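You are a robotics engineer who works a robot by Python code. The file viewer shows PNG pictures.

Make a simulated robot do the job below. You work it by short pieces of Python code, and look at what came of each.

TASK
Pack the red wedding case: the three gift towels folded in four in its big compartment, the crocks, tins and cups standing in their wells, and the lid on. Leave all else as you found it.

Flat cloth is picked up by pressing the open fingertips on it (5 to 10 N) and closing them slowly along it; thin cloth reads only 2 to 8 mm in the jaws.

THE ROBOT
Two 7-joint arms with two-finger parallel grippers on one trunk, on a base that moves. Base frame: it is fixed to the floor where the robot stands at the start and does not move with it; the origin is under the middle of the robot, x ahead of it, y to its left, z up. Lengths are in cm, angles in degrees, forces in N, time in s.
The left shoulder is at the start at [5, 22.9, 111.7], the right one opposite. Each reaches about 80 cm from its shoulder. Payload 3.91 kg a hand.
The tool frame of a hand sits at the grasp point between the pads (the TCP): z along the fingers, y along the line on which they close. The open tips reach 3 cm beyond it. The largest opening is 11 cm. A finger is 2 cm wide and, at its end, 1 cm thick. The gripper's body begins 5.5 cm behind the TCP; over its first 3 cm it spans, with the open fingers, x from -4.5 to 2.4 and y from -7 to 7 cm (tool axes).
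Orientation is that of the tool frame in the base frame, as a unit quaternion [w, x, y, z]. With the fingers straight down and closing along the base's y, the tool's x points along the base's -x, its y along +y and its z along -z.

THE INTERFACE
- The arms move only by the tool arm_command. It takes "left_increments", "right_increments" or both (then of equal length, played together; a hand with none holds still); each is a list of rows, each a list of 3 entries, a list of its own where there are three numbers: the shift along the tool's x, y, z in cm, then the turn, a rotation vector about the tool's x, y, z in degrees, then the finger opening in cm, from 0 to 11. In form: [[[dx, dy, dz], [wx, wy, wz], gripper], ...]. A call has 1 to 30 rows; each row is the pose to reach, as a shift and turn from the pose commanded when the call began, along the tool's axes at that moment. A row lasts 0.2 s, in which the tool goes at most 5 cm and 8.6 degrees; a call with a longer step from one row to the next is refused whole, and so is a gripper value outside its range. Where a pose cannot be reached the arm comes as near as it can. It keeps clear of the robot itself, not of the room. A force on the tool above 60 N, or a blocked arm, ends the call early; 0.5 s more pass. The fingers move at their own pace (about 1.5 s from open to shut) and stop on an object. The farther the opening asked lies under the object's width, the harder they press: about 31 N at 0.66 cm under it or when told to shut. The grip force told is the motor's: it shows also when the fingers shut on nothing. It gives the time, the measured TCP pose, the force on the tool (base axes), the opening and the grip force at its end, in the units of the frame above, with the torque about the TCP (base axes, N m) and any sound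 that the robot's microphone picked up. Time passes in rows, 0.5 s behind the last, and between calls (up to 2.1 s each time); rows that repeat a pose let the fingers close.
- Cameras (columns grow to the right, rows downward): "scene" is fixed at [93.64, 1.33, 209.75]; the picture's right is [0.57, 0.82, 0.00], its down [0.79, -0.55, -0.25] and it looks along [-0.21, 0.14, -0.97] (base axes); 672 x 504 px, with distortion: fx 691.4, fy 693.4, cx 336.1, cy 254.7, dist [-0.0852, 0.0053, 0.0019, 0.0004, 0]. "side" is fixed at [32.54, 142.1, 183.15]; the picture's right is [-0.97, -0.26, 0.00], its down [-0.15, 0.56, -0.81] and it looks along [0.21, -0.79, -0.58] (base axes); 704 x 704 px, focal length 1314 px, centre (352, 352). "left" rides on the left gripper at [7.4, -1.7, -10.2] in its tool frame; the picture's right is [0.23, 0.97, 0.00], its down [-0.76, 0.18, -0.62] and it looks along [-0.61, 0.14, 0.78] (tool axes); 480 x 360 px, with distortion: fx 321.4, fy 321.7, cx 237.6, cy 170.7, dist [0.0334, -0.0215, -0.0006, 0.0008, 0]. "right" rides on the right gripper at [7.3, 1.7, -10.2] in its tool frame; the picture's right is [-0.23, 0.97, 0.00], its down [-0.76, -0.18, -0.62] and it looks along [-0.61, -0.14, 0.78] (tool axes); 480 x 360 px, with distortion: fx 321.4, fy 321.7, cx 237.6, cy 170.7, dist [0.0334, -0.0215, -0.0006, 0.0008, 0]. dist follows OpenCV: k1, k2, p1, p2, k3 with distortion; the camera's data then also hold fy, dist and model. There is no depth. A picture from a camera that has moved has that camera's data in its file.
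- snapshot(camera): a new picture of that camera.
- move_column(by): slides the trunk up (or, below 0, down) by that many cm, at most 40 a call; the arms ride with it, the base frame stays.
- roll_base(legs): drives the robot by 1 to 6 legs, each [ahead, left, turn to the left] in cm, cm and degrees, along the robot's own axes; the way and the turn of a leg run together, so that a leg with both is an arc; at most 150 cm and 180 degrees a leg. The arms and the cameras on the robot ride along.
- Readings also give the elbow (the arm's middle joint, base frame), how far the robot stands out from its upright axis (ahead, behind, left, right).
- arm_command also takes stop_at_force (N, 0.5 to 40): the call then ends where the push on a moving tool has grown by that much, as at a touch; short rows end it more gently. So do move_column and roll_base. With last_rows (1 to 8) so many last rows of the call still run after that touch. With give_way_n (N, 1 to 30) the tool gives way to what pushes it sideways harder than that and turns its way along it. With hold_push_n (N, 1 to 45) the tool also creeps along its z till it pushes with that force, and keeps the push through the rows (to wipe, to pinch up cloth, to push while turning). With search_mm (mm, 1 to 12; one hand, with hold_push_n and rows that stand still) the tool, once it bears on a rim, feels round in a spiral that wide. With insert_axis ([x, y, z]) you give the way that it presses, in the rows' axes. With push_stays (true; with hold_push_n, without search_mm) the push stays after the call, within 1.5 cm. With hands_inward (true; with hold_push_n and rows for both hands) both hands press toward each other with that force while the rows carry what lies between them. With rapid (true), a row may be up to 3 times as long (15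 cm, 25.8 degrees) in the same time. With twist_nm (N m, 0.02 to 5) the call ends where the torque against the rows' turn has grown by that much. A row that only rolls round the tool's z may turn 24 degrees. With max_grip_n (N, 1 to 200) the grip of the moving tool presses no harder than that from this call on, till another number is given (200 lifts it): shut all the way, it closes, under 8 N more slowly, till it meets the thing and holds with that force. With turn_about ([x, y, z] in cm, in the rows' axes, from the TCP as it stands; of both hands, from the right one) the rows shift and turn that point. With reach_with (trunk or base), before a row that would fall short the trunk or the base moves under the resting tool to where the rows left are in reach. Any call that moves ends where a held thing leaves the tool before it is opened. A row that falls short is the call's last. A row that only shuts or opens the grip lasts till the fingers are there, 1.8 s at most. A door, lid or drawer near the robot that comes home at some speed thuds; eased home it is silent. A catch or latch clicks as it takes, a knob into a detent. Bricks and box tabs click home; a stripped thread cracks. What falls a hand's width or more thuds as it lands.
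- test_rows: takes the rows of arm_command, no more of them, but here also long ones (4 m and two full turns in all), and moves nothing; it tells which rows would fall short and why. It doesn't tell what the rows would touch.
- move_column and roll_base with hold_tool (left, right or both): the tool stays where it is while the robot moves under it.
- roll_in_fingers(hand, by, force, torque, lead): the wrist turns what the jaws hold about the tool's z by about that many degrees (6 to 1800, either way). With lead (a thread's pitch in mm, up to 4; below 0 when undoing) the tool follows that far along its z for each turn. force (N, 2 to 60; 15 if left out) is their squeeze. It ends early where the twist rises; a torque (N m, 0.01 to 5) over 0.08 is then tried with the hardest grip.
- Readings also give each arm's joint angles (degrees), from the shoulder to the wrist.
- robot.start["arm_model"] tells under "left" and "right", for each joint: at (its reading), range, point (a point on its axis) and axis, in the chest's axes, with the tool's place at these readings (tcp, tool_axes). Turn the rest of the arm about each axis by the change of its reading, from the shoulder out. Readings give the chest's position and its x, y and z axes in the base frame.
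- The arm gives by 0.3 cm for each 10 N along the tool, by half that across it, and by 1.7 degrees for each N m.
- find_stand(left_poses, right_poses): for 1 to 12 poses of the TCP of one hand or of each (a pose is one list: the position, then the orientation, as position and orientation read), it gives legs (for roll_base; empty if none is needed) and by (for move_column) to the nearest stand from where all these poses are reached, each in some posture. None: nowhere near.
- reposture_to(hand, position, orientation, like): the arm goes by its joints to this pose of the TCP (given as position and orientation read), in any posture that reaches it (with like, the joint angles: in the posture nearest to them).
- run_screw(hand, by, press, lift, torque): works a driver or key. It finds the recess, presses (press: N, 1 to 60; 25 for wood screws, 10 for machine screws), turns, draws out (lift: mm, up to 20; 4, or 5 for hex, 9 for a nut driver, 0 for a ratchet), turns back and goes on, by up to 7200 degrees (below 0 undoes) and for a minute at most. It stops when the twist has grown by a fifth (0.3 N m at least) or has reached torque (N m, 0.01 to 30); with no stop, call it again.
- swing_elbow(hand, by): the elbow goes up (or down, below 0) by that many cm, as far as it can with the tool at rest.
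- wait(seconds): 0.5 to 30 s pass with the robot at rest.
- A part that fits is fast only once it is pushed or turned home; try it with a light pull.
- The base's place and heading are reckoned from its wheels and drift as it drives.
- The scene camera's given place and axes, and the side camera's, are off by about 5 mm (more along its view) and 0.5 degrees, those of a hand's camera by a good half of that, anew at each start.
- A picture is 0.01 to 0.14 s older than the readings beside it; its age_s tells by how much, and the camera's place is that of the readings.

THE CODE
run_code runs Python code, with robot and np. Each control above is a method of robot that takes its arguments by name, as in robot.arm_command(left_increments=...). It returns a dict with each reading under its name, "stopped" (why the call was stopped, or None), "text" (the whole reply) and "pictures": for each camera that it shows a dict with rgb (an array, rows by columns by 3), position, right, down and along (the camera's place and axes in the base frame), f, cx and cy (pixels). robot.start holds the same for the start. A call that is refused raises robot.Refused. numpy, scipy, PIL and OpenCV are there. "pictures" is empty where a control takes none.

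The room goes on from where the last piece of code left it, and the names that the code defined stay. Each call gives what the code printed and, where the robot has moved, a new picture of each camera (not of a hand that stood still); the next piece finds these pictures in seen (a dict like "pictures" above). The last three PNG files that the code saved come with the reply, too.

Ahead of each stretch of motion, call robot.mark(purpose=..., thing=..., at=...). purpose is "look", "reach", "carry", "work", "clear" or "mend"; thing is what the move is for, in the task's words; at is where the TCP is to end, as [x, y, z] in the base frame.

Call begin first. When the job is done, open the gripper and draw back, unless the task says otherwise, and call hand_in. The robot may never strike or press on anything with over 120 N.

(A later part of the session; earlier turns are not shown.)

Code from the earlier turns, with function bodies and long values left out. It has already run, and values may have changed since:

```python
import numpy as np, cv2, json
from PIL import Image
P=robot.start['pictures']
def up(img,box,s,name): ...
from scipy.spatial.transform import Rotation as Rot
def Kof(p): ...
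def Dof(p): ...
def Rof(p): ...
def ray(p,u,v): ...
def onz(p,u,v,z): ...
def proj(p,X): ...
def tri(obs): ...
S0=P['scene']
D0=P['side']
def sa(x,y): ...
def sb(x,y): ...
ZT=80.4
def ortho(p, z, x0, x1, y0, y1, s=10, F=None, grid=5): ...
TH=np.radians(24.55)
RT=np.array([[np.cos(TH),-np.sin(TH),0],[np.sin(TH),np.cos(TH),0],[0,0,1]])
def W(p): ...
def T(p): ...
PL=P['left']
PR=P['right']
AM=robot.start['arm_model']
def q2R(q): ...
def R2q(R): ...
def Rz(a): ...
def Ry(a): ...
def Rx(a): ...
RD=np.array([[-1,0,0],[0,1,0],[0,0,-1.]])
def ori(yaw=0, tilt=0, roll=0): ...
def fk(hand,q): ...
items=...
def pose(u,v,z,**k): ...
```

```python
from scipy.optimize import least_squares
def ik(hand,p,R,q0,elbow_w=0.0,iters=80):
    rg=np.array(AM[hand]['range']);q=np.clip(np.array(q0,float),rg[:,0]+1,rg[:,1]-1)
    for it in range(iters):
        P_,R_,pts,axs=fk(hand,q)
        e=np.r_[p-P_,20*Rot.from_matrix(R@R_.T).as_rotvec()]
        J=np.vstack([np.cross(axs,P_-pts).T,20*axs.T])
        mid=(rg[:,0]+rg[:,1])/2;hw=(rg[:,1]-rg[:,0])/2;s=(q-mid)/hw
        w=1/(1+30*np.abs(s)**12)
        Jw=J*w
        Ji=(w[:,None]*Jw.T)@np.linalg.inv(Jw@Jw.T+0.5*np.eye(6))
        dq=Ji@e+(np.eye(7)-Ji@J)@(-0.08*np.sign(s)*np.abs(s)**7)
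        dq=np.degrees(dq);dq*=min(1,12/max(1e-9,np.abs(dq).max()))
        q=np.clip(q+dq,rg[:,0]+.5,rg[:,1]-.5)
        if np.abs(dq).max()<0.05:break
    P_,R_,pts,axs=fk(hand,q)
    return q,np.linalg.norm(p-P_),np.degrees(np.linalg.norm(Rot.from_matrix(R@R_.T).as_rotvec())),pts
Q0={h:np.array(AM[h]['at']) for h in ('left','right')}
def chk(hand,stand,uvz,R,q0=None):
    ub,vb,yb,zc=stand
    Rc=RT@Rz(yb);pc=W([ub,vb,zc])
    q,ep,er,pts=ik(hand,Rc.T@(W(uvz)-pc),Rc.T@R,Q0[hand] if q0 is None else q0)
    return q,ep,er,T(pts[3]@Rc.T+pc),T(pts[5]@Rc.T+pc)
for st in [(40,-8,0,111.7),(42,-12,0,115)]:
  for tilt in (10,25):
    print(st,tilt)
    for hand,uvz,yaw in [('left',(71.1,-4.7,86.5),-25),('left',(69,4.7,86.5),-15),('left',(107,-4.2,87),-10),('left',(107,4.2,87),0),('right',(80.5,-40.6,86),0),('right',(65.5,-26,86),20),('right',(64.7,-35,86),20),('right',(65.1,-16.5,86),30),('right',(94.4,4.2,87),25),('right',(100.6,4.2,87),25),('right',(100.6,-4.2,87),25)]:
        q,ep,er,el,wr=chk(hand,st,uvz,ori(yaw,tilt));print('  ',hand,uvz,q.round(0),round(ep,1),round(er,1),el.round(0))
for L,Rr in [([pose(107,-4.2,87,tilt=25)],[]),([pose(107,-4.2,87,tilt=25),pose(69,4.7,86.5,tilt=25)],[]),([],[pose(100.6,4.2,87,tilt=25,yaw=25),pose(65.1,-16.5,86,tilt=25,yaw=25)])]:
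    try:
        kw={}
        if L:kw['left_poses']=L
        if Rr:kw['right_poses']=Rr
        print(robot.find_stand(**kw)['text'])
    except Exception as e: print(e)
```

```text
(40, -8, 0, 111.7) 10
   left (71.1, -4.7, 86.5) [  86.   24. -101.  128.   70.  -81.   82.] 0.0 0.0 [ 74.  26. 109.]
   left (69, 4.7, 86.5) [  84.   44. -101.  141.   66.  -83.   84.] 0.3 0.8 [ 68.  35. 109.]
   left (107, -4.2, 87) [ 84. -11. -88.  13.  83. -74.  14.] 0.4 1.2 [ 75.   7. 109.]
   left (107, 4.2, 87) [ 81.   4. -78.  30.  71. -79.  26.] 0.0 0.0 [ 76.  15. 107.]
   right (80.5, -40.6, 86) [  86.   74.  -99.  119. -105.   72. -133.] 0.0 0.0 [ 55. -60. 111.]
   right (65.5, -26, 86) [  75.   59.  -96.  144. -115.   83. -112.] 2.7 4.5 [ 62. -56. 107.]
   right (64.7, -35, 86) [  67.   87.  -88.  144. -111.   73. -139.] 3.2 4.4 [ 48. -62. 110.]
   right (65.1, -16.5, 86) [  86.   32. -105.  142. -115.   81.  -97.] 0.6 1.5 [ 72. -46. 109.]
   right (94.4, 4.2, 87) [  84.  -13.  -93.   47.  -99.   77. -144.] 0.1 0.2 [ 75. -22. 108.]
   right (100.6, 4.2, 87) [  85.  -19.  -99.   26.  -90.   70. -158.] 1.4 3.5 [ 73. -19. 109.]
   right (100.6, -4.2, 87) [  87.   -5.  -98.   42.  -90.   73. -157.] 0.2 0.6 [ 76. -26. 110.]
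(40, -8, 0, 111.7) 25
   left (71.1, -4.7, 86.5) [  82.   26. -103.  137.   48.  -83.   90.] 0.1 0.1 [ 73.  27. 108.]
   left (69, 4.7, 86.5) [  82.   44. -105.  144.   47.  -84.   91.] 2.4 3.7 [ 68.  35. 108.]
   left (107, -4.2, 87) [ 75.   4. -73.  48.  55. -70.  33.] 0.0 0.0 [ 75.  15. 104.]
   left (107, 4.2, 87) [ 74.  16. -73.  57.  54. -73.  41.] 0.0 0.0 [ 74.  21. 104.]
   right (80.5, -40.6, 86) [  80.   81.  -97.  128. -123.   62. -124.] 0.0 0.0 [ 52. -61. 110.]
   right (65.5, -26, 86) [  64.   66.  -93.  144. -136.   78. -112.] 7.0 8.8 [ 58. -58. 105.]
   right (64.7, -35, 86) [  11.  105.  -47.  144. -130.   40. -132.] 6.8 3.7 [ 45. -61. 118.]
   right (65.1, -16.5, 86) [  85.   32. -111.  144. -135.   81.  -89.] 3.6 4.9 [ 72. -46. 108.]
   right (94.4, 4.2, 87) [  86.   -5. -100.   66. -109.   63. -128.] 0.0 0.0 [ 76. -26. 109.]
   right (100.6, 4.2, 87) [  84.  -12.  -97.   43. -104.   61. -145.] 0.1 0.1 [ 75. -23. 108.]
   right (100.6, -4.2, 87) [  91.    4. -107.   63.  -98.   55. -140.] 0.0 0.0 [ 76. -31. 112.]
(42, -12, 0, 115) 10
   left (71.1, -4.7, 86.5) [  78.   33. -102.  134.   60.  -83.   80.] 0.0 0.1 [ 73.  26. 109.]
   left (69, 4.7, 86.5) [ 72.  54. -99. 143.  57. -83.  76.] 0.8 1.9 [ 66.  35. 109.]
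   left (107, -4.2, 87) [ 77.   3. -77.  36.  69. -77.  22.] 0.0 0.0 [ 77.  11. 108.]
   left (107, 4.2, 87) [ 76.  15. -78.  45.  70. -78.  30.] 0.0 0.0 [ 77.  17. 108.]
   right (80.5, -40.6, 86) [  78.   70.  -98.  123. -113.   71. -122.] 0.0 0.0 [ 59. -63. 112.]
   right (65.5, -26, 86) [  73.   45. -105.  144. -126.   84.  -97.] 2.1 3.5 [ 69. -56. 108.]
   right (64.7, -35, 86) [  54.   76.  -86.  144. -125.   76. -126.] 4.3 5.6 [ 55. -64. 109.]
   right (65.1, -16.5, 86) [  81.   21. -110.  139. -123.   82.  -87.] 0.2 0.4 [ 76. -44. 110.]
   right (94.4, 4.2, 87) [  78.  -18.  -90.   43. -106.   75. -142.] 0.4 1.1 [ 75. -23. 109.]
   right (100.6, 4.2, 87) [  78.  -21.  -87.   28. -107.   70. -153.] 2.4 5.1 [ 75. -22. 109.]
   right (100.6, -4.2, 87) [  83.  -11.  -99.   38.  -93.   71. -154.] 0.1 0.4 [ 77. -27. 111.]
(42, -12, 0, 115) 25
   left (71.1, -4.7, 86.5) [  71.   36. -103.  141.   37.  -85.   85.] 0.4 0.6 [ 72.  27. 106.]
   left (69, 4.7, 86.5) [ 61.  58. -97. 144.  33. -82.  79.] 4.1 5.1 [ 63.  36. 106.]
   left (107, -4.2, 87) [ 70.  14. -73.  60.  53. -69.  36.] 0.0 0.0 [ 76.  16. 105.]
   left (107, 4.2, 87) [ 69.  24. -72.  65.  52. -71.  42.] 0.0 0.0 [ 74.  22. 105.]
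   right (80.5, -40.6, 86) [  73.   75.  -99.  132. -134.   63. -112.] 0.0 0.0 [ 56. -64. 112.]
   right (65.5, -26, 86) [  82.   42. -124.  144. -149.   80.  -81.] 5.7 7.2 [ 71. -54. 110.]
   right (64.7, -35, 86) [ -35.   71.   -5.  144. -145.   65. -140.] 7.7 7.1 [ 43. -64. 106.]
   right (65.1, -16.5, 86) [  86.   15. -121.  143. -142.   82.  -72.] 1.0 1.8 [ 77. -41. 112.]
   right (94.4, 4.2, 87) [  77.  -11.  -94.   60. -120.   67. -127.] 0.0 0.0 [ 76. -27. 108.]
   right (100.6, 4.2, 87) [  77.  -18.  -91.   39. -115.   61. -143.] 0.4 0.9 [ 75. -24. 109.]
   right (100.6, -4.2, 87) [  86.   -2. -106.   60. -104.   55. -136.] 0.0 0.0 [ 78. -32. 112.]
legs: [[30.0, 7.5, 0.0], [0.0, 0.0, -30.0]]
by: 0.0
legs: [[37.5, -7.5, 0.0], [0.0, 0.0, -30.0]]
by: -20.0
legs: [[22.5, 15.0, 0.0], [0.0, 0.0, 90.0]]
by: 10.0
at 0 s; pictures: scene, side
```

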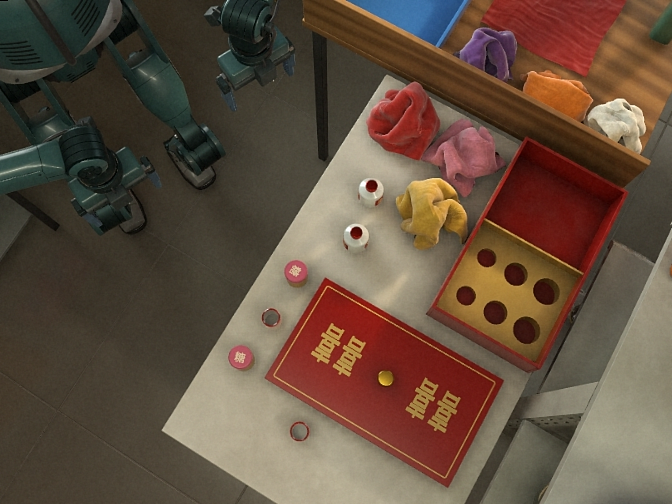

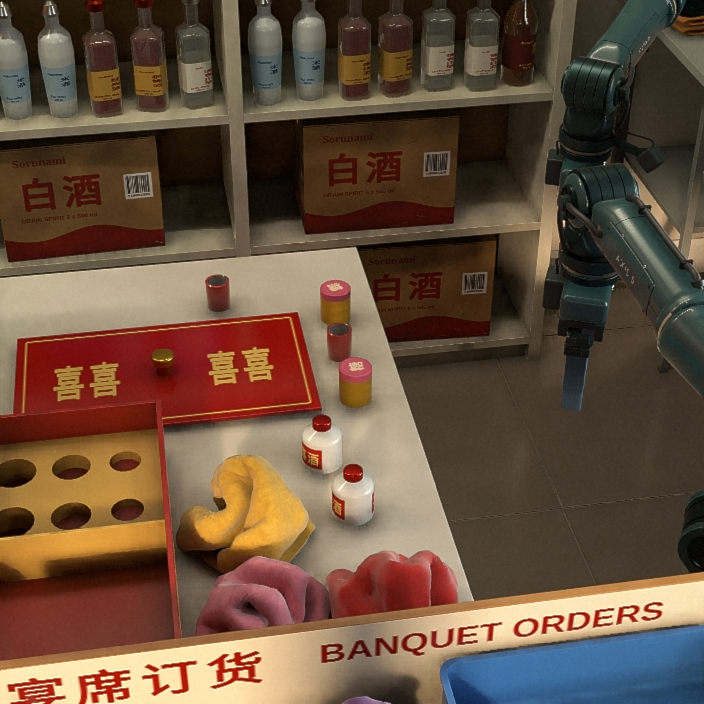

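```python
for h in ('left',):
    for e in (2,20,40,60,120,135,140,144):
        q=Q0[h].copy();q[3]=e;_,_,pts,_=fk(h,q);print(e,round(np.linalg.norm(pts[5]-pts[1]),1),end='; ')
print()
print('rknee',[onz(S0,108,212,z) for z in (45,55,65)],[onz(S0,203,147,z) for z in (45,55,65)])
def wd(hand,st,uvz,yaw,tilt):
    ub,vb,yb,zc=st;s=np.array([ub,vb,zc])+Rz(yb)@np.array([5,22.9 if hand=='left' else -22.9,0])
    w=np.array(uvz)-19*(Rz(yaw)@Ry(-tilt)@RD)[:,2]
    d=Rz(-yb)@(w-s);az=np.degrees(np.arctan2(d[1],d[0]))*(1 if hand=='left' else -1)
    D=np.linalg.norm(d);el=np.degrees(np.arccos(min(1,D/61.5)))
    return D,az+el
wells={'cup':[(94.4,-4.2),(94.4,4.2)],'tin':[(100.6,-4.2),(100.6,4.2)],'crock':[(107,-4.2),(107,4.2)]}
res=[]
for ub in (38,40):
 for vb in (-16,-12,-8,-4,0):
  for yb in (-10,0,10):
   for zc in (112,117,122,127):
    st=(ub,vb,yb,zc);tot=[];det={}
    for it,(u,v) in items.items():
        wi={'cup1':0,'cup2':1,'tin1':0,'tin2':1,'crock1':0,'crock2':1}[it];wl=wells[it[:-1]][wi];best=(-99,)
        for hand in ('left','right'):
            for tilt in (0,10,20,30):
                def m(uvz,yaw):
                    D,a=wd(hand,st,uvz,yaw,tilt);return min(D-23.5,60.5-D,(a+20)/3,4)
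                sg=-1 if hand=='left' else 1
                mp=max((m((u,v,86.5),y)-abs(y)*0.002,y) for y in (-60,-30,0,30,60))
                ml=max((m((*wl,88),y),y) for y in (0,20*sg))
                sc=min(mp[0],ml[0])-tilt*0.03
                if sc>best[0]:best=(round(sc,1),hand,tilt,mp[1],ml[1])
        det[it]=best;tot.append(best[0])
    res.append((min(tot),np.mean(tot),st,det))
res.sort(key=lambda r:-r[0]-0.2*r[1])
for r in res[:8]:print(r)
for r in [r for r in res if r[2][2]==0][:6]:print(r)
```

```text
2 61.1; 20 60.8; 40 58.7; 60 54.8; 120 34.0; 135 27.1; 140 24.6; 144 22.7; 
rknee [array([ 16.57, -15.16,  45.  ]), array([ 21.25, -14.16,  55.  ]), array([ 25.93, -13.16,  65.  ])] [array([15.59, 13.97, 45.  ]), array([20.33, 13.2 , 55.  ]), array([25.06, 12.43, 65.  ])]
(np.float64(2.7), np.float64(3.233333333333334), (38, -4, -10, 112), {'cup1': (3.4, 'right', 20, 0, 20), 'cup2': (np.float64(2.9), 'left', 30, -60, 0), 'tin1': (np.float64(2.7), 'right', 30, 60, 20), 'tin2': (4.0, 'left', 0, 0, 0), 'crock1': (3.1, 'left', 30, 0, 0), 'crock2': (3.3, 'left', 20, 60, 0)})
(np.float64(2.6), np.float64(3.1166666666666667), (40, 0, -10, 122), {'cup1': (3.7, 'right', 10, 0, 20), 'cup2': (np.float64(2.6), 'right', 30, 60, 20), 'tin1': (3.0, 'right', 30, 30, 20), 'tin2': (3.3, 'left', 20, -60, 0), 'crock1': (np.float64(2.7), 'left', 30, 0, -20), 'crock2': (np.float64(3.4), 'left', 20, 0, -20)})
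(np.float64(2.5), np.float64(3.2000000000000006), (38, -16, -10, 122), {'cup1': (np.float64(2.5), 'left', 30, -60, 0), 'cup2': (4.0, 'left', 0, 0, 0), 'tin1': (np.float64(2.8), 'left', 30, -60, 0), 'tin2': (4.0, 'left', 0, 0, 0), 'crock1': (np.float64(3.1), 'left', 20, 30, 0), 'crock2': (np.float64(2.8), 'left', 30, 60, 0)})
(np.float64(2.3), np.float64(3.0500000000000003), (38, 0, -10, 117), {'cup1': (3.7, 'right', 10, 0, 20), 'cup2': (np.float64(2.7), 'right', 30, 60, 20), 'tin1': (3.0, 'right', 30, 30, 20), 'tin2': (3.6, 'left', 10, -60, 0), 'crock1': (np.float64(2.3), 'left', 30, 0, -20), 'crock2': (3.0, 'left', 30, 30, 0)})
(np.float64(2.1), np.float64(3.1166666666666667), (40, 0, -10, 117), {'cup1': (3.7, 'right', 10, 0, 20), 'cup2': (np.float64(2.1), 'right', 30, 60, 20), 'tin1': (3.0, 'right', 30, 60, 20), 'tin2': (np.float64(3.5), 'left', 10, -60, 0), 'crock1': (3.1, 'left', 30, 0, 0), 'crock2': (3.3, 'left', 20, 30, 0)})
(np.float64(1.8), np.float64(3.016666666666667), (40, -4, -10, 112), {'cup1': (3.7, 'right', 10, 0, 20), 'cup2': (np.float64(2.2), 'left', 30, -60, 0), 'tin1': (np.float64(1.8), 'right', 30, 60, 20), 'tin2': (4.0, 'left', 0, 0, 0), 'crock1': (3.4, 'left', 20, 0, 0), 'crock2': (3.0, 'left', 30, 60, 0)})
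(np.float64(1.8), np.float64(2.983333333333333), (38, -4, -10, 117), {'cup1': (3.4, 'right', 20, 0, 20), 'cup2': (np.float64(2.3), 'left', 30, -60, 0), 'tin1': (np.float64(1.8), 'right', 30, 60, 20), 'tin2': (4.0, 'left', 0, 0, 0), 'crock1': (3.1, 'left', 30, 0, -20), 'crock2': (3.3, 'left', 20, 60, 0)})
(np.float64(1.6), np.float64(3.0833333333333335), (38, 0, -10, 112), {'cup1': (3.7, 'right', 10, 0, 20), 'cup2': (np.float64(1.6), 'right', 20, 60, 20), 'tin1': (3.0, 'right', 30, 60, 20), 'tin2': (np.float64(3.8), 'left', 0, 0, 0), 'crock1': (3.1, 'left', 30, 0, -20), 'crock2': (3.3, 'left', 20, 60, -20)})
(np.float64(1.6), np.float64(2.6999999999999997), (40, 0, 0, 122), {'cup1': (4.0, 'right', 0, 0, 20), 'cup2': (np.float64(2.7), 'right', 30, 60, 20), 'tin1': (3.3, 'right', 20, 60, 20), 'tin2': (3.0, 'right', 30, -60, 20), 'crock1': (np.float64(1.6), 'right', 30, 0, 20), 'crock2': (np.float64(1.6), 'left', 30, 0, -20)})
(np.float64(1.5), np.float64(2.783333333333333), (40, -8, 0, 122), {'cup1': (3.7, 'right', 10, 0, 20), 'cup2': (np.float64(2.3), 'right', 30, -60, 20), 'tin1': (np.float64(2.6), 'right', 30, 60, 20), 'tin2': (3.6, 'left', 10, -60, 0), 'crock1': (np.float64(1.5), 'left', 30, 0, -20), 'crock2': (3.0, 'left', 30, 30, 0)})
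(np.float64(1.1), np.float64(2.716666666666667), (40, -12, 0, 122), {'cup1': (3.4, 'right', 20, 0, 20), 'cup2': (np.float64(2.6), 'left', 30, -60, 0), 'tin1': (np.float64(1.1), 'right', 30, 60, 20), 'tin2': (3.7, 'left', 10, 0, 0), 'crock1': (np.float64(2.5), 'left', 30, 0, -20), 'crock2': (3.0, 'left', 30, 60, 0)})
(np.float64(1.0), np.float64(2.716666666666667), (38, -16, 0, 112), {'cup1': (3.1, 'right', 30, 0, 20), 'cup2': (4.0, 'left', 0, 0, 0), 'tin1': (np.float64(1.5), 'left', 30, -60, 0), 'tin2': (3.7, 'left', 10, 0, 0), 'crock1': (3.0, 'left', 30, 60, 0), 'crock2': (np.float64(1.0), 'left', 20, 60, 0)})
(np.float64(0.9), np.float64(2.85), (38, -16, 0, 117), {'cup1': (np.float64(2.9), 'right', 30, 0, 20), 'cup2': (np.float64(4.0), 'left', 0, 0, 0), 'tin1': (np.float64(0.9), 'left', 30, -60, 0), 'tin2': (3.7, 'left', 10, 0, 0), 'crock1': (np.float64(2.6), 'left', 30, 30, 0), 'crock2': (3.0, 'left', 30, 60, 0)})
(np.float64(1.0), np.float64(2.216666666666667), (38, 0, 0, 117), {'cup1': (4.0, 'right', 0, 0, 20), 'cup2': (np.float64(1.5), 'right', 0, 0, 20), 'tin1': (3.3, 'right', 20, 60, 20), 'tin2': (np.float64(2.5), 'left', 30, -60, 0), 'crock1': (np.float64(1.0), 'right', 30, 0, 20), 'crock2': (np.float64(1.0), 'left', 30, 0, -20)})
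at 0 s; pictures: none, as the robot has not moved
```

```python
def crop(p,box,s,pts=None,step=10,gain=1.0,interp=cv2.INTER_CUBIC):
    x0,y0,x1,y1=box;img=p['rgb'] if isinstance(p,dict) else p
    M=np.array([[1/s,0,x0],[0,1/s,y0]],float)
    im=cv2.warpAffine(img,M,(int((x1-x0)*s),int((y1-y0)*s)),flags=interp|cv2.WARP_INVERSE_MAP)
    if gain!=1: im=np.clip(255*(im/255.)**(1/gain),0,255).astype(np.uint8)
    if step:
        for x in range(int(np.ceil(x0/step)*step),int(x1),step):
            c=int((x-x0)*s);cv2.line(im,(c,0),(c,8),(0,255,255),1);cv2.putText(im,str(x),(c+1,20),0,0.38,(0,255,255),1)
        for y in range(int(np.ceil(y0/step)*step),int(y1),step):
            r=int((y-y0)*s);cv2.line(im,(0,r),(8,r),(0,255,255),1);cv2.putText(im,str(y),(10,r+4),0,0.38,(0,255,255),1)
    if pts is not None:
        for u,v in pts: cv2.circle(im,(int(round((u-x0)*s)),int(round((v-y0)*s))),1,(0,255,0),-1)
    return im
def save(im,n): Image.fromarray(im).save(n)
save(crop(S0,(420,130,640,380),5,gain=1.3),'a.png')
save(crop(D0,(0,380,240,660),5,gain=1.3),'b.png')
save(crop(D0,(190,240,400,540),5,gain=1.2),'c.png')
```

```text
at 0 s; pictures: a.png, b.png, c.png
```

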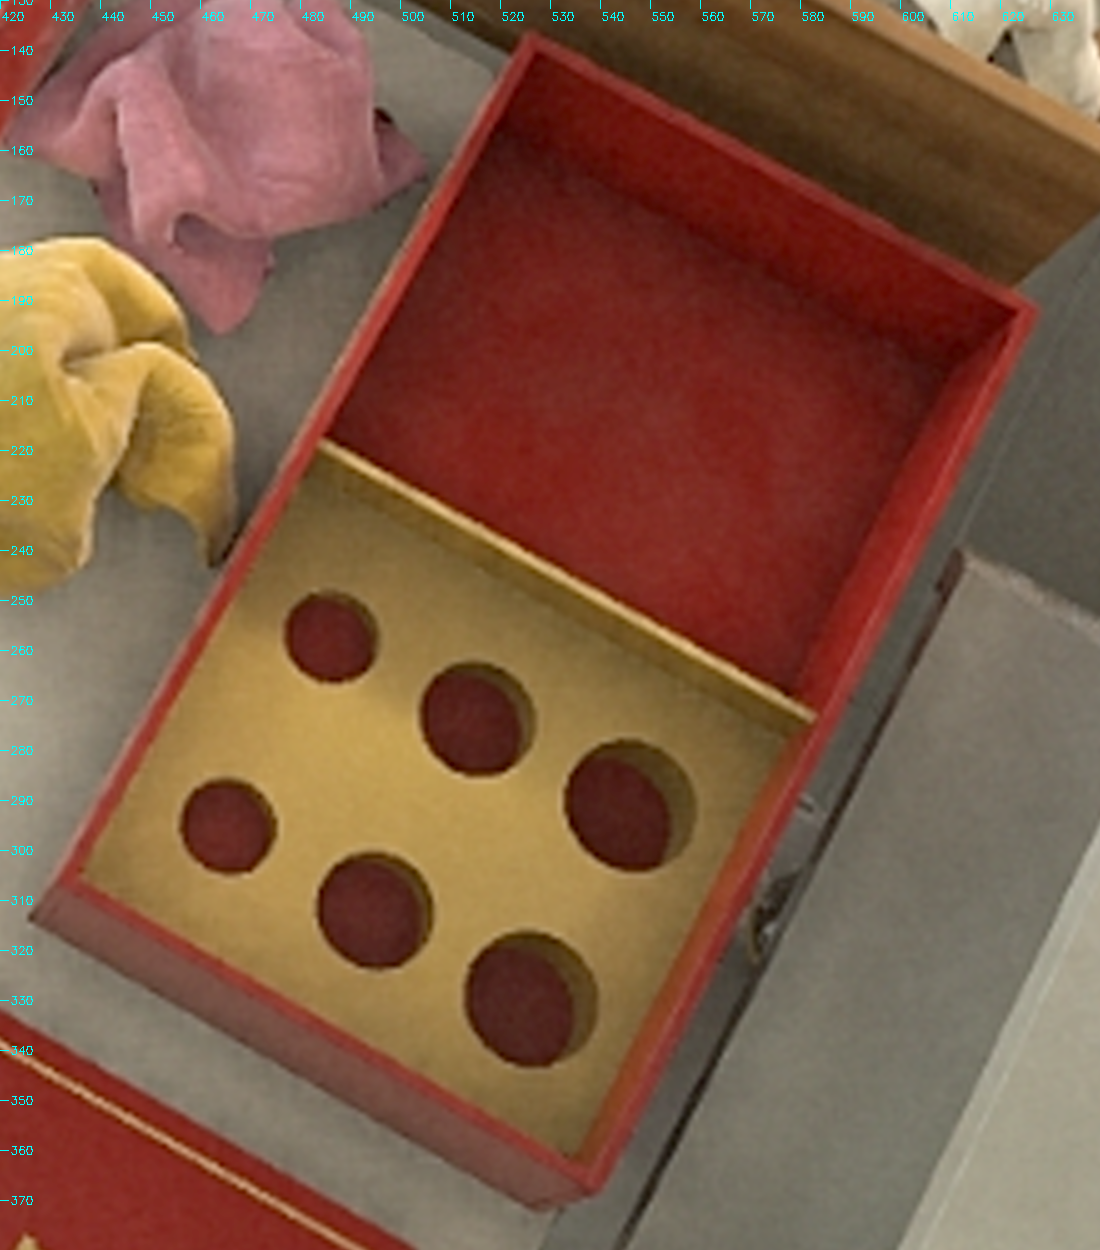

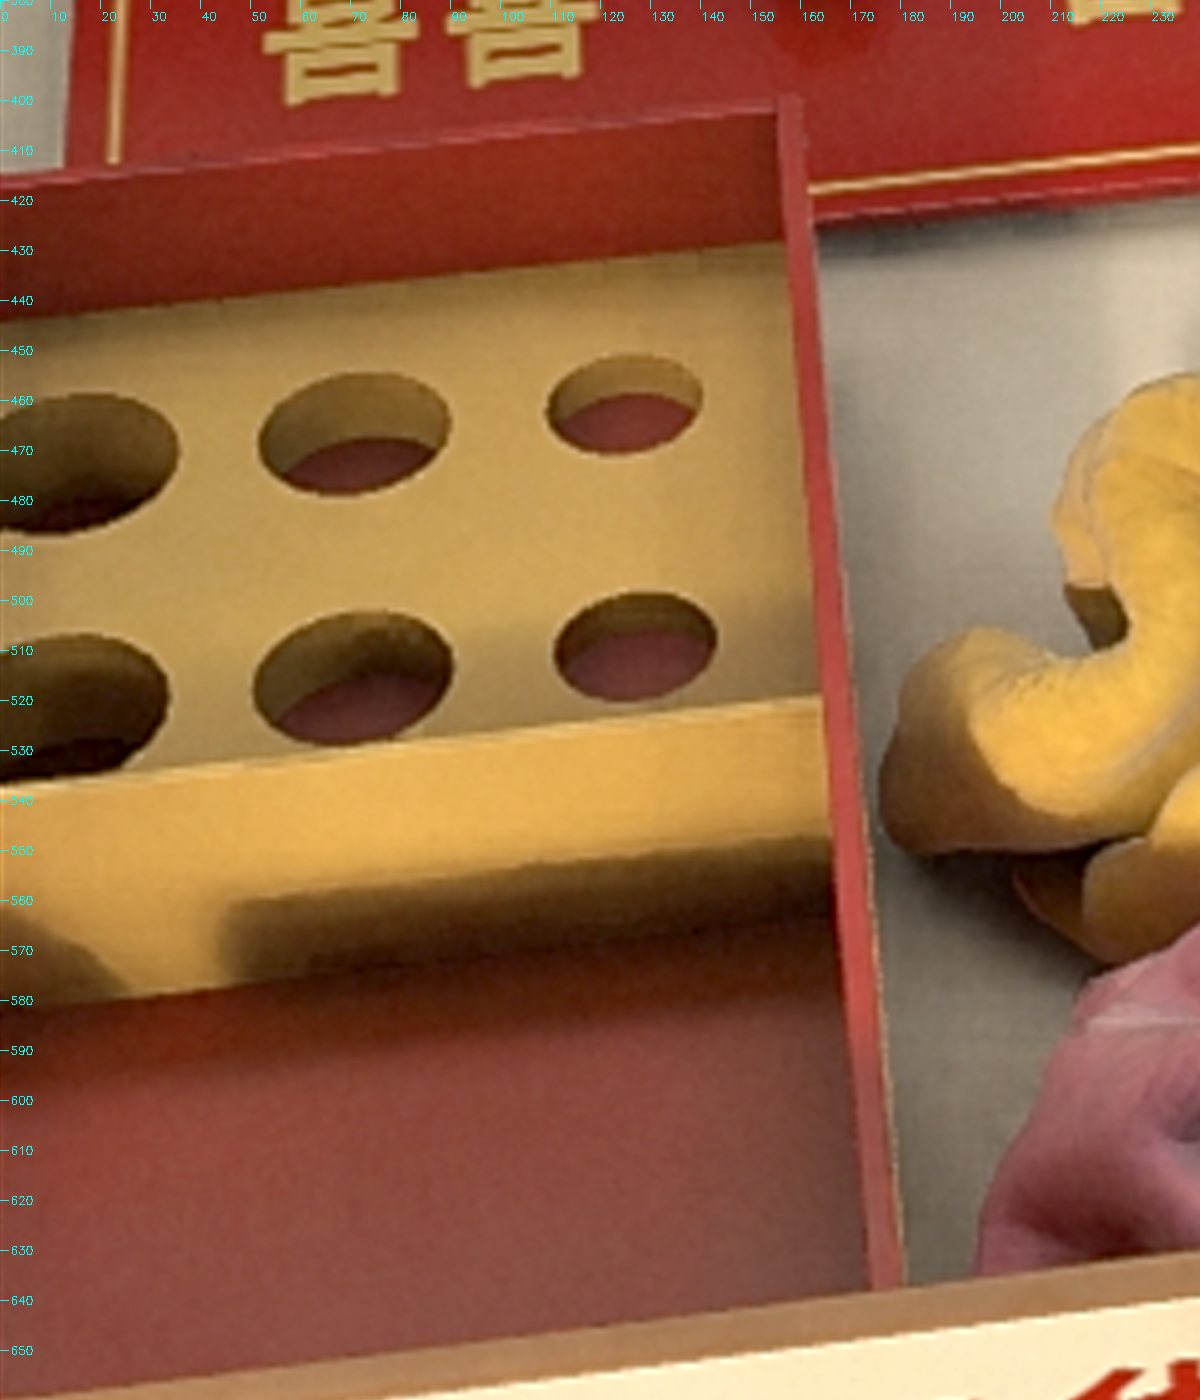

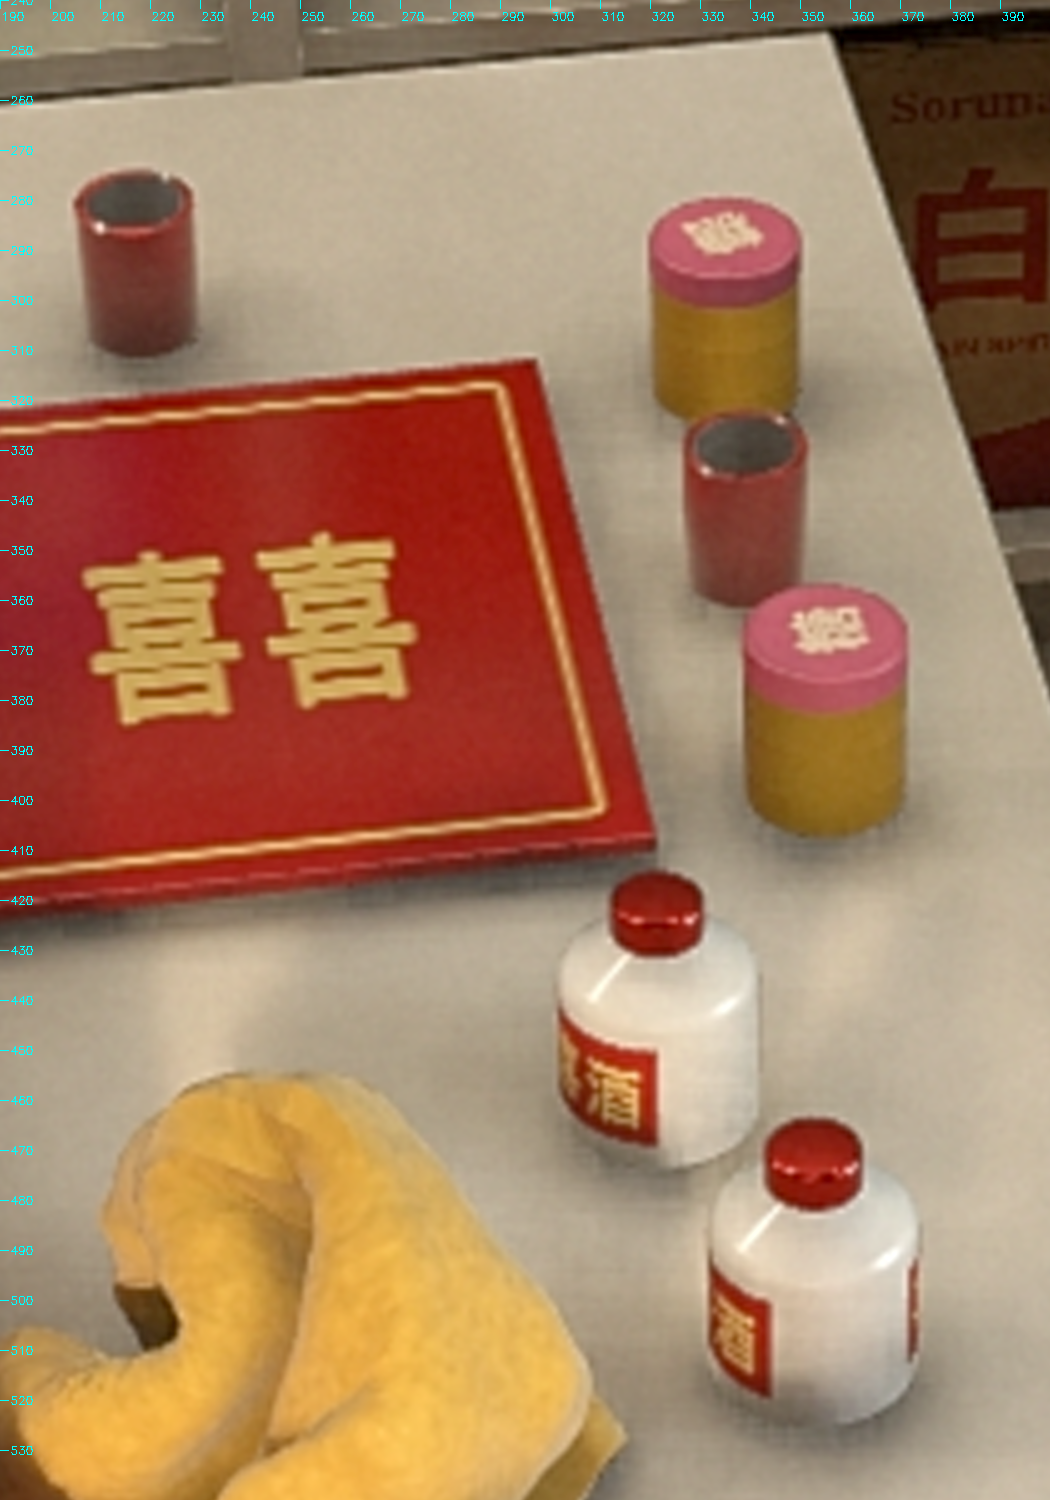

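```python
save(crop(S0,(155,250,405,460),5,gain=1.2),'a.png')
save(crop(S0,(330,65,530,265),6,gain=1.2),'b.png')
save(crop(S0,(370,330,530,504),5,gain=1.2),'c.png')
```

```text
at 0 s; pictures: a.png, b.png, c.png
```

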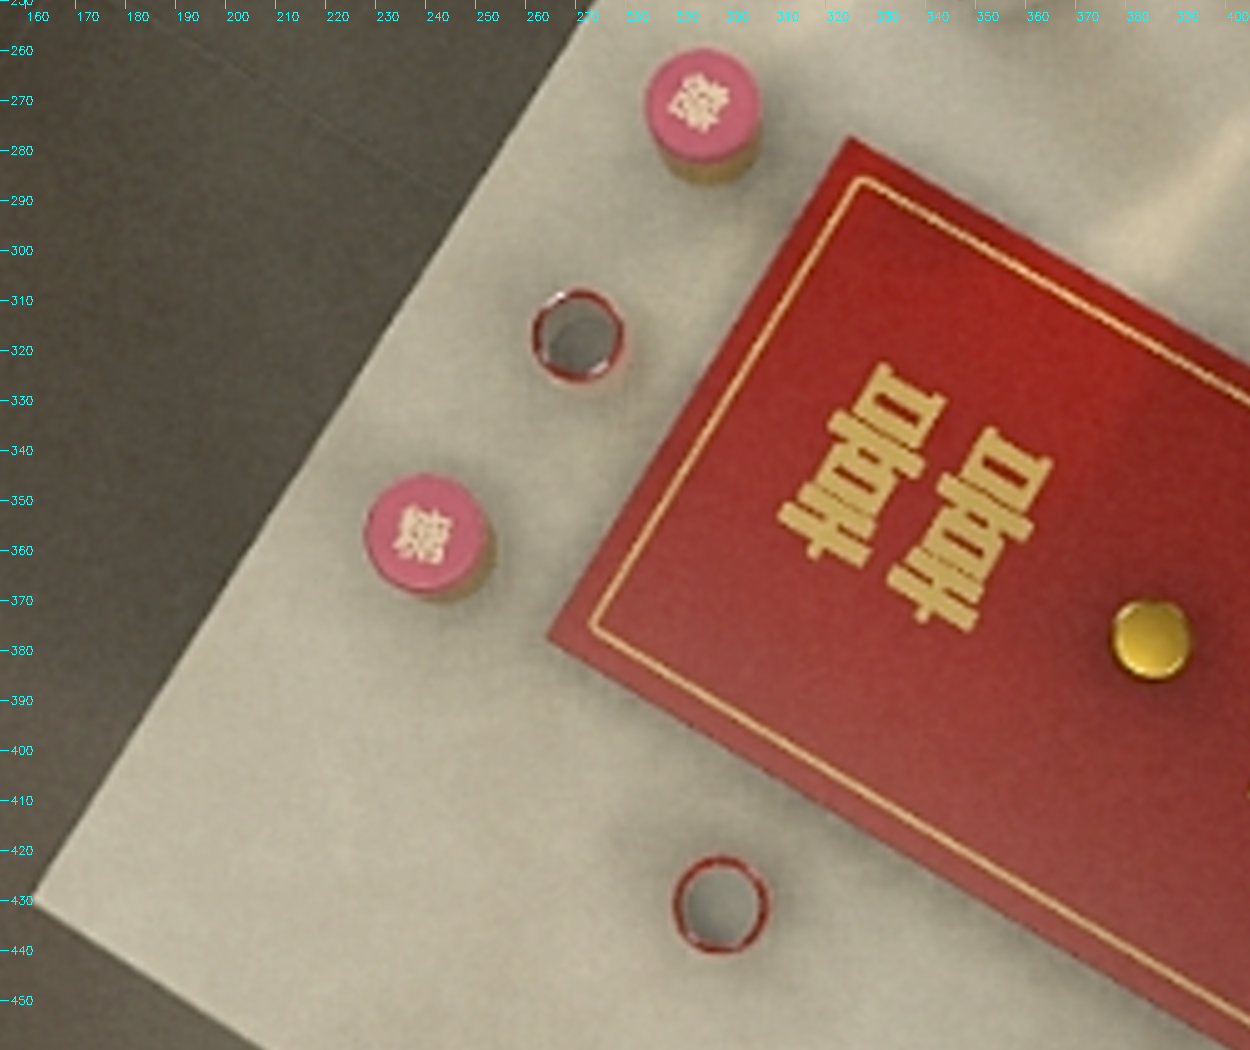

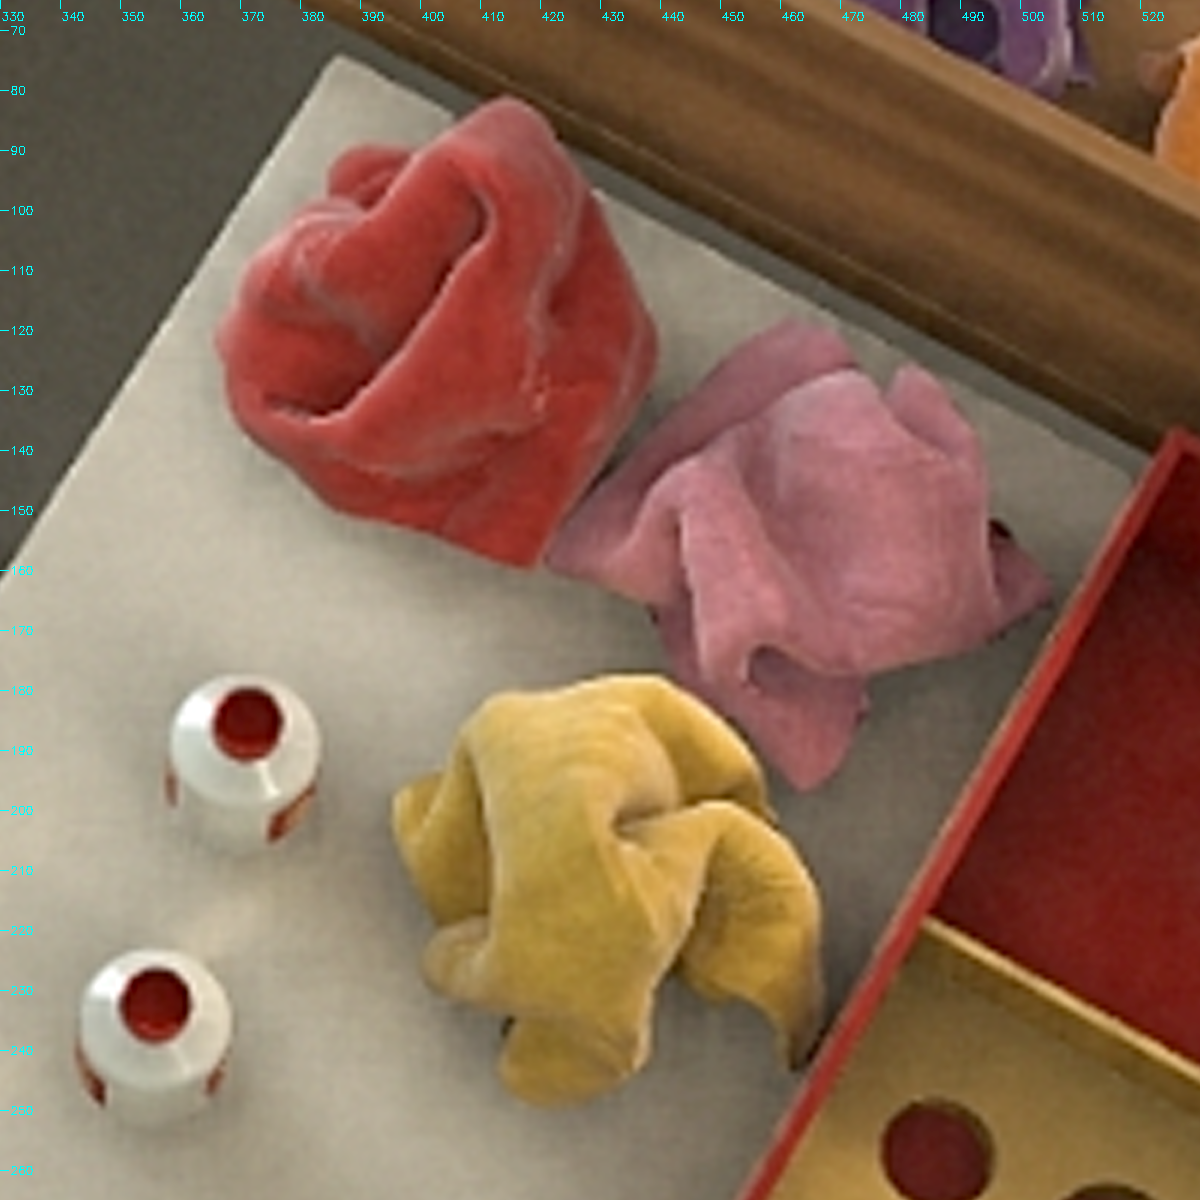

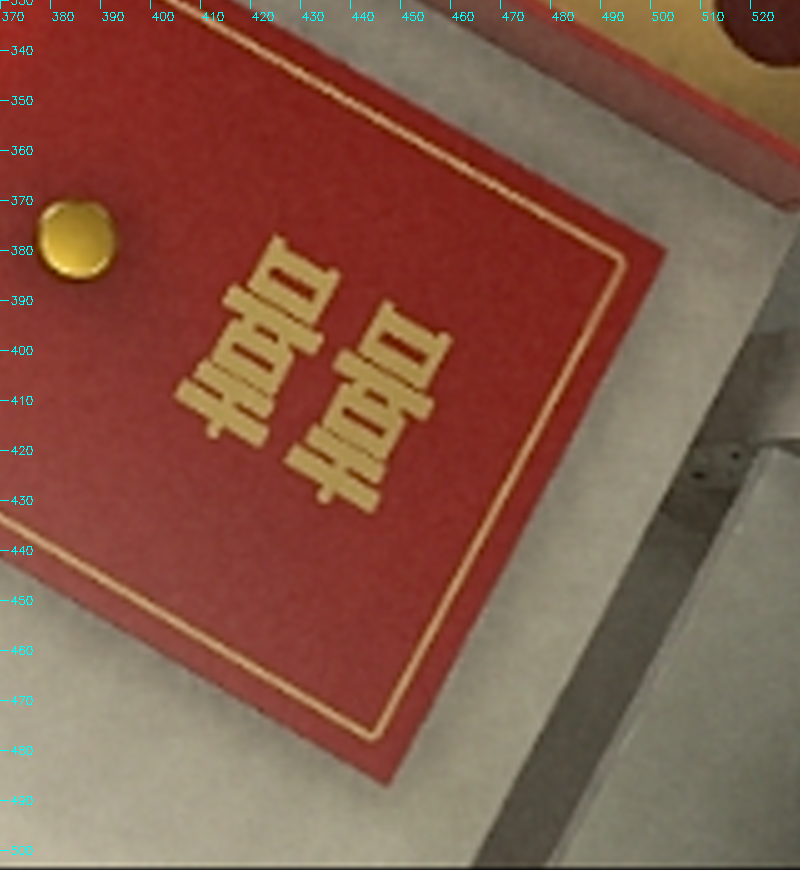

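```python
def c5(x0,y0,s=5): return lambda X,Y:(x0+X/s,y0+Y/s)
A1=c5(420,130);A2=c5(155,250);A3=c5(330,65,6);A4=c5(370,330);B1=c5(0,380);B2=c5(190,240)
feat={ # name:(scene,side,height group)
't_nr':(A2(33,900),B2(829,33),'table'),'t_nl':(A3(338,52),None,'table'),
's1':(A1(229,827),B1(625,405),'ins'),'s2':(A1(332,637),B1(636,646),'ins'),
'm1':(A1(376,910),B1(355,433),'ins'),'m2':(A1(478,719),B1(353,678),'ins'),
'l1':(A1(531,999),None,'ins'),'l2':(A1(631,805),None,'ins'),
'c_nr':(A1(62,878),B1(800,95),'rim'),'c_nl':(A1(528,30),None,'rim'),'c_fl':(A1(1038,305),None,'rim'),'c_fr':(A1(595,1195),None,'rim'),
'cup1':(A2(721,905),B2(134,203),'cup'),'cup2':(A2(578,335),B2(746,442),'cup'),
'tin1':(A2(425,535),B2(725,237),'tin'),'tin2':(A2(702,105),B2(826,633),'tin'),
'crock1':(A3(156,1002),B2(657,897),'crock'),'crock2':(A3(248,721),B2(814,1143),'crock'),
'lid_nr':(A2(546,636),B2(536,360),'lid'),'lid_nl':(A2(849,135),B2(654,833),'lid'),'lid_fr':(A4(387,788),sb(45,283),'lid'),'lid_fl':(A4(667,250),None,'lid'),
'g_nr':(A2(591,626),B2(499,384),'lid'),'g_nl':(A2(861,177),B2(603,808),'lid'),'g_fr':(A4(374,739),sb(66,294),'lid'),'g_fl':(A4(624,260),None,'lid'),
'knob':(A4(77,238),sb(424,323),'knob')}
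def adj(p,x):
    q=dict(p);R=Rot.from_rotvec(np.radians(x[3:6])).as_matrix()
    q['position']=np.array(p['position'])+x[:3]
    for k in ('right','down','along'): q[k]=R@np.array(p[k])
    return q
names=list(feat);groups=sorted(set(f[2] for f in feat.values()))
z0={'table':80.4,'ins':84,'rim':87.9,'cup':84.7,'tin':85.4,'crock':86.8,'lid':81.3,'knob':84.1}
x0=np.r_[np.zeros(12),[z0[g] for g in groups],np.concatenate([onz(S0,*feat[n][0],z0[feat[n][2]])[:2] for n in names])]
def unpack(x):
    zs=dict(zip(groups,x[12:12+len(groups)]));xy=x[12+len(groups):].reshape(-1,2)
    return zs,{n:np.r_[xy[i],zs[feat[n][2]]] for i,n in enumerate(names)}
def resid(x):
    zs,X=unpack(x);s=adj(S0,x[:6]);d=adj(D0,x[6:12]);r=[x[:3]/0.4,x[3:6]/0.35,x[6:9]/0.4,x[9:12]/0.35]
    for n in names:
        r.append((proj(s,X[n])[0]-feat[n][0])/0.3)
        if feat[n][1]: r.append((proj(d,X[n])[0]-feat[n][1])/0.4)
    for pre in ('lid_','g_','c_'):
        a,b,c,e=[X[pre+k] for k in ('nr','nl','fl','fr')]
        r.append((a+c-b-e)[:2]/0.05);r.append([(np.linalg.norm(a-c)-np.linalg.norm(b-e))/0.05])
    return np.concatenate(r)
sol=least_squares(resid,x0);CS=sol.x[:6].copy();CD=sol.x[6:12].copy();zs,XF=unpack(sol.x)
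print(CS,CD,np.sqrt(np.mean(sol.fun[12:]**2)),zs)
for n in names: print(n,T(XF[n]))
S1=adj(S0,CS);D1=adj(D0,CD)
def dia(p,X,rpx): return 2*rpx*((X-p['position'])@p['along'])/p['f']
for n,r in {'s1':78,'s2':81,'m1':96,'m2':100,'cup1':59,'cup2':62,'tin1':76,'tin2':82,'crock1':101,'crock2':106}.items(): print(n,round(dia(D1,XF[n],r/5),2),end='; ')
print('l',dia(S1,XF['l1'],67/5),'m',dia(S1,XF['m1'],58/5),'s',dia(S1,XF['s1'],48/5),'knob',dia(S1,XF['knob'],41/5))
```

```text
[ 0.02 -0.   -0.1   0.13 -0.4   0.02] [-0.02  0.    0.1   0.06  0.02 -0.06] 0.5877081514983669 {'crock': np.float64(86.50956163407852), 'cup': np.float64(84.41158564771023), 'ins': np.float64(83.89831560476163), 'knob': np.float64(83.9710818835811), 'lid': np.float64(81.14522311522956), 'rim': np.float64(87.90666338635097), 'table': np.float64(80.03876571432428), 'tin': np.float64(85.03478328809689)}
t_nr [ 58.91 -53.72  80.04]
t_nl [58.96 29.87 80.04]
s1 [94.82 -4.26 83.9 ]
s2 [94.82  4.14 83.9 ]
m1 [101.01  -4.26  83.9 ]
m2 [101.04   4.14  83.9 ]
l1 [107.53  -4.26  83.9 ]
l2 [107.52   4.16  83.9 ]
c_nr [ 90.15 -10.17  87.91]
c_nl [90.13 28.09 87.91]
c_fl [111.93  28.11  87.91]
c_fr [111.94 -10.22  87.91]
cup1 [ 80.89 -40.8   84.41]
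cup2 [ 65.9  -26.16  84.41]
tin1 [ 65.04 -35.18  85.03]
tin2 [ 65.43 -16.58  85.03]
crock1 [71.51 -4.81 86.51]
crock2 [69.38  4.6  86.51]
lid_nr [ 70.26 -35.94  81.15]
lid_nl [ 70.24 -14.07  81.15]
lid_fr [108.62 -35.91  81.15]
lid_fl [108.58 -14.01  81.15]
g_nr [ 71.47 -34.81  81.15]
g_nl [ 71.4  -15.27  81.15]
g_fr [107.46 -34.68  81.15]
g_fl [107.37 -15.13  81.15]
knob [ 89.34 -24.94  83.97]
s1 3.64; s2 3.61; m1 4.45; m2 4.43; cup1 3.31; cup2 3.29; tin1 4.2; tin2 4.15; crock1 4.78; crock2 4.78; l 4.901805600513149 m 4.269534535123591 s 3.554039804792788 knob 2.9443579359163565
at 0 s; pictures: none, as the robot has not moved
```

```python
ST={}
def upd(r):
    for k,v in r.items():
        if k not in ('pictures',): ST[k]=v
    return r
def tp(h): return T(ST[h+'_position'])
def show(r=None,hands=('left','right')):
    if r is not None and r.get('stopped'): print('STOPPED:',r['stopped'])
    for h in hands:
        print(h,'T',tp(h),'F',T(ST[h+'_force']),'w',ST[h+'_grip_width'],'gf',ST[h+'_finger_force'],'q',np.round(ST[h+'_joint angles']),'elb',T(ST[h+'_elbow']).round(0))
    print('t',ST['time_s'],'chest',T(ST['chest position']),'base',ST['robot x, y, heading'])
robot.mark(purpose='reach',thing='crocks, tins and cups on the table',at=[float(a) for a in W([76.8,13.9,111])])
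r=upd(robot.move_column(by=10.0));show(r)
r=upd(robot.roll_base(legs=[[40.7,-2.3,24.55]]));show(r);print(r['text'])
```

```text
left T [ 44.73   6.89 110.93] F [0.45 0.02 0.2 ] w 11.0 gf 0.1 q [105.  62. -91. 120. 103. -97.  59.] elb [ 39.  36. 126.]
right T [ 35.55 -22.28 109.06] F [-0.04 -0.09  0.  ] w 11.0 gf 0.1 q [ 113.   24. -105.  103.  -71.   81. -104.] elb [ 15. -44. 132.]
t 1.8 chest [  0.02  -0.01 121.66] base [0.05, -0.2, 0.0]
STOPPED: stopped in leg 1: the robot was blocked (the scanner: something stands in the base's way); the commanded pose is now the measured one
left T [ 73.09  12.43 111.06] F [ 0.13  0.05 -0.1 ] w 11.0 gf 0.0 q [105.  62. -91. 120. 103. -97.  59.] elb [ 57.  38. 126.]
right T [ 75.39 -18.04 109.18] F [-0.09  0.04 -0.1 ] w 11.0 gf 0.1 q [ 113.   24. -105.  103.  -71.   81. -104.] elb [ 65. -46. 132.]
t 8.8 chest [ 34.13 -10.54 121.65] base [35.18, 4.64, 21.5]
time_s: 8.8
left_position: [61.32, 41.67, 111.06]
left_orientation: [0.0, -0.19, 0.982, -0.004]
left_force: [0.1, 0.1, -0.1]
left_wrist_torque: [0.0, 0.01, 0.01]
left_grip_width: 11.0
left_finger_force: 0.0
left_joint angles: [105.4, 62.1, -91.2, 120.1, 102.8, -96.7, 58.8]
left_elbow: [36.28, 58.1, 125.9]
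right_position: [76.07, 14.91, 109.18]
right_orientation: [0.001, -0.185, 0.983, -0.001]
right_force: [-0.1, 0.0, -0.1]
right_wrist_torque: [0.0, -0.01, -0.01]
right_grip_width: 11.0
right_finger_force: 0.1
right_joint angles: [112.7, 23.9, -104.8, 103.2, -70.9, 80.7, -104.5]
right_elbow: [77.71, -14.81, 132.4]
trunk travel left (down, up): [-43.6, 6.7]
robot x, y, heading: [35.18, 4.64, 21.5]
stands out: [46.0, 30.0, 56.0, 40.0]
chest position: [35.42, 4.59, 121.65]
chest axes: [[0.9288, 0.3705, 0.0], [-0.3705, 0.9288, 0.0], [0.0, 0.0, 1.0]]
stops so far: 1
stopped in leg 1: the robot was blocked (the scanner: something stands in the base's way); the commanded pose is now the measured one
at 9 s; pictures: scene, right, left, side
```

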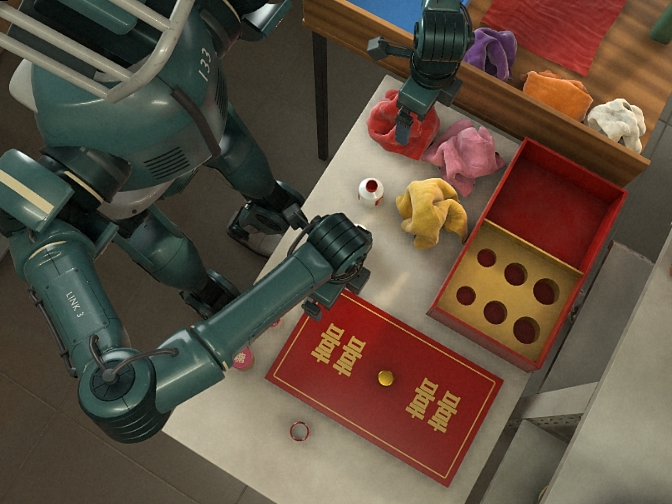

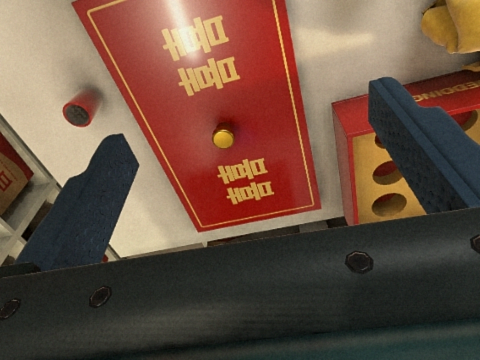

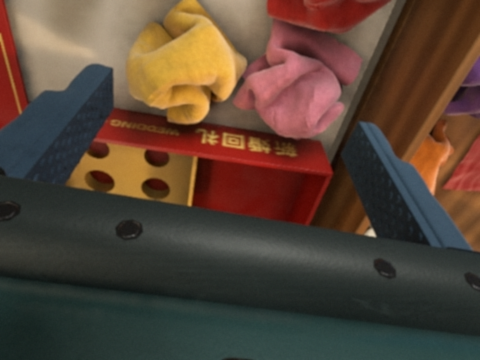

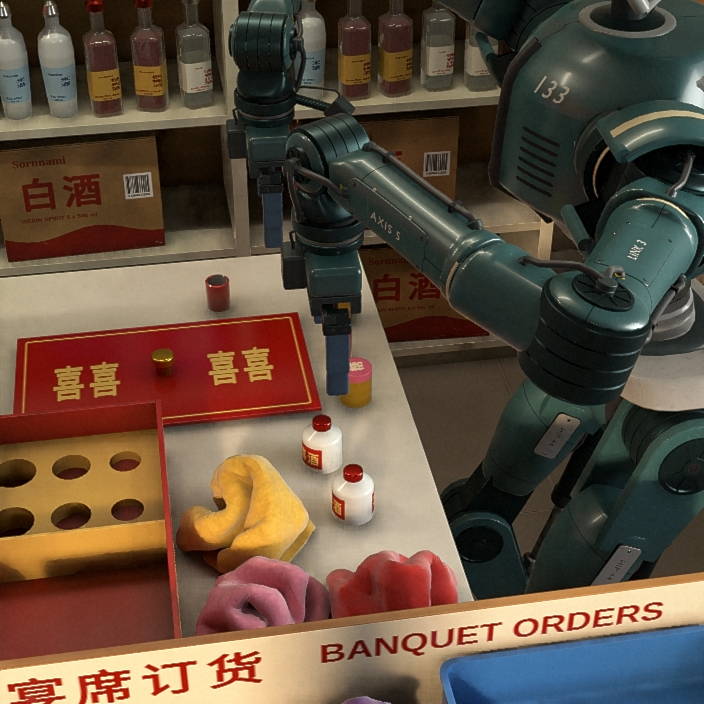

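```python
def toolR(h): return q2R(ST[h+'_orientation'])
def tool2w(h,pts): return np.array(ST[h+'_position'])+np.array(pts,float)@toolR(h).T
def tips(w): return [[x,s*(w/2+d),3] for s in (-1,1) for x in (-1,1) for d in (0,1)]
PIC1=dict(seen)
for h,n in (('right','a.png'),('left','b.png')):
    p=seen[h]
    pts=np.vstack([proj(p,tool2w(h,tips(11))),proj(p,np.array(list(XF.values())))])
    im=crop(p,(0,0,480,260),3,step=20,gain=1.4)
    for u,v in pts:
        if abs(u)<2000 and abs(v)<2000: cv2.circle(im,(int(u*3),int(v*3)),2,(0,255,0),-1)
    save(im,n)
d=adj(seen['side'],CD);s=adj(seen['scene'],CS)
tt=np.vstack([tool2w(h,tips(11)) for h in ('left','right')])
i1=crop(d,(230,160,380,420),4,pts=proj(d,tt),gain=1.4);i2=crop(s,(280,70,450,330),4,pts=proj(s,tt),gain=1.4)
save(np.hstack([i1,i2]),'c.png')
```

```text
at 9 s; pictures: a.png, b.png, c.png
```

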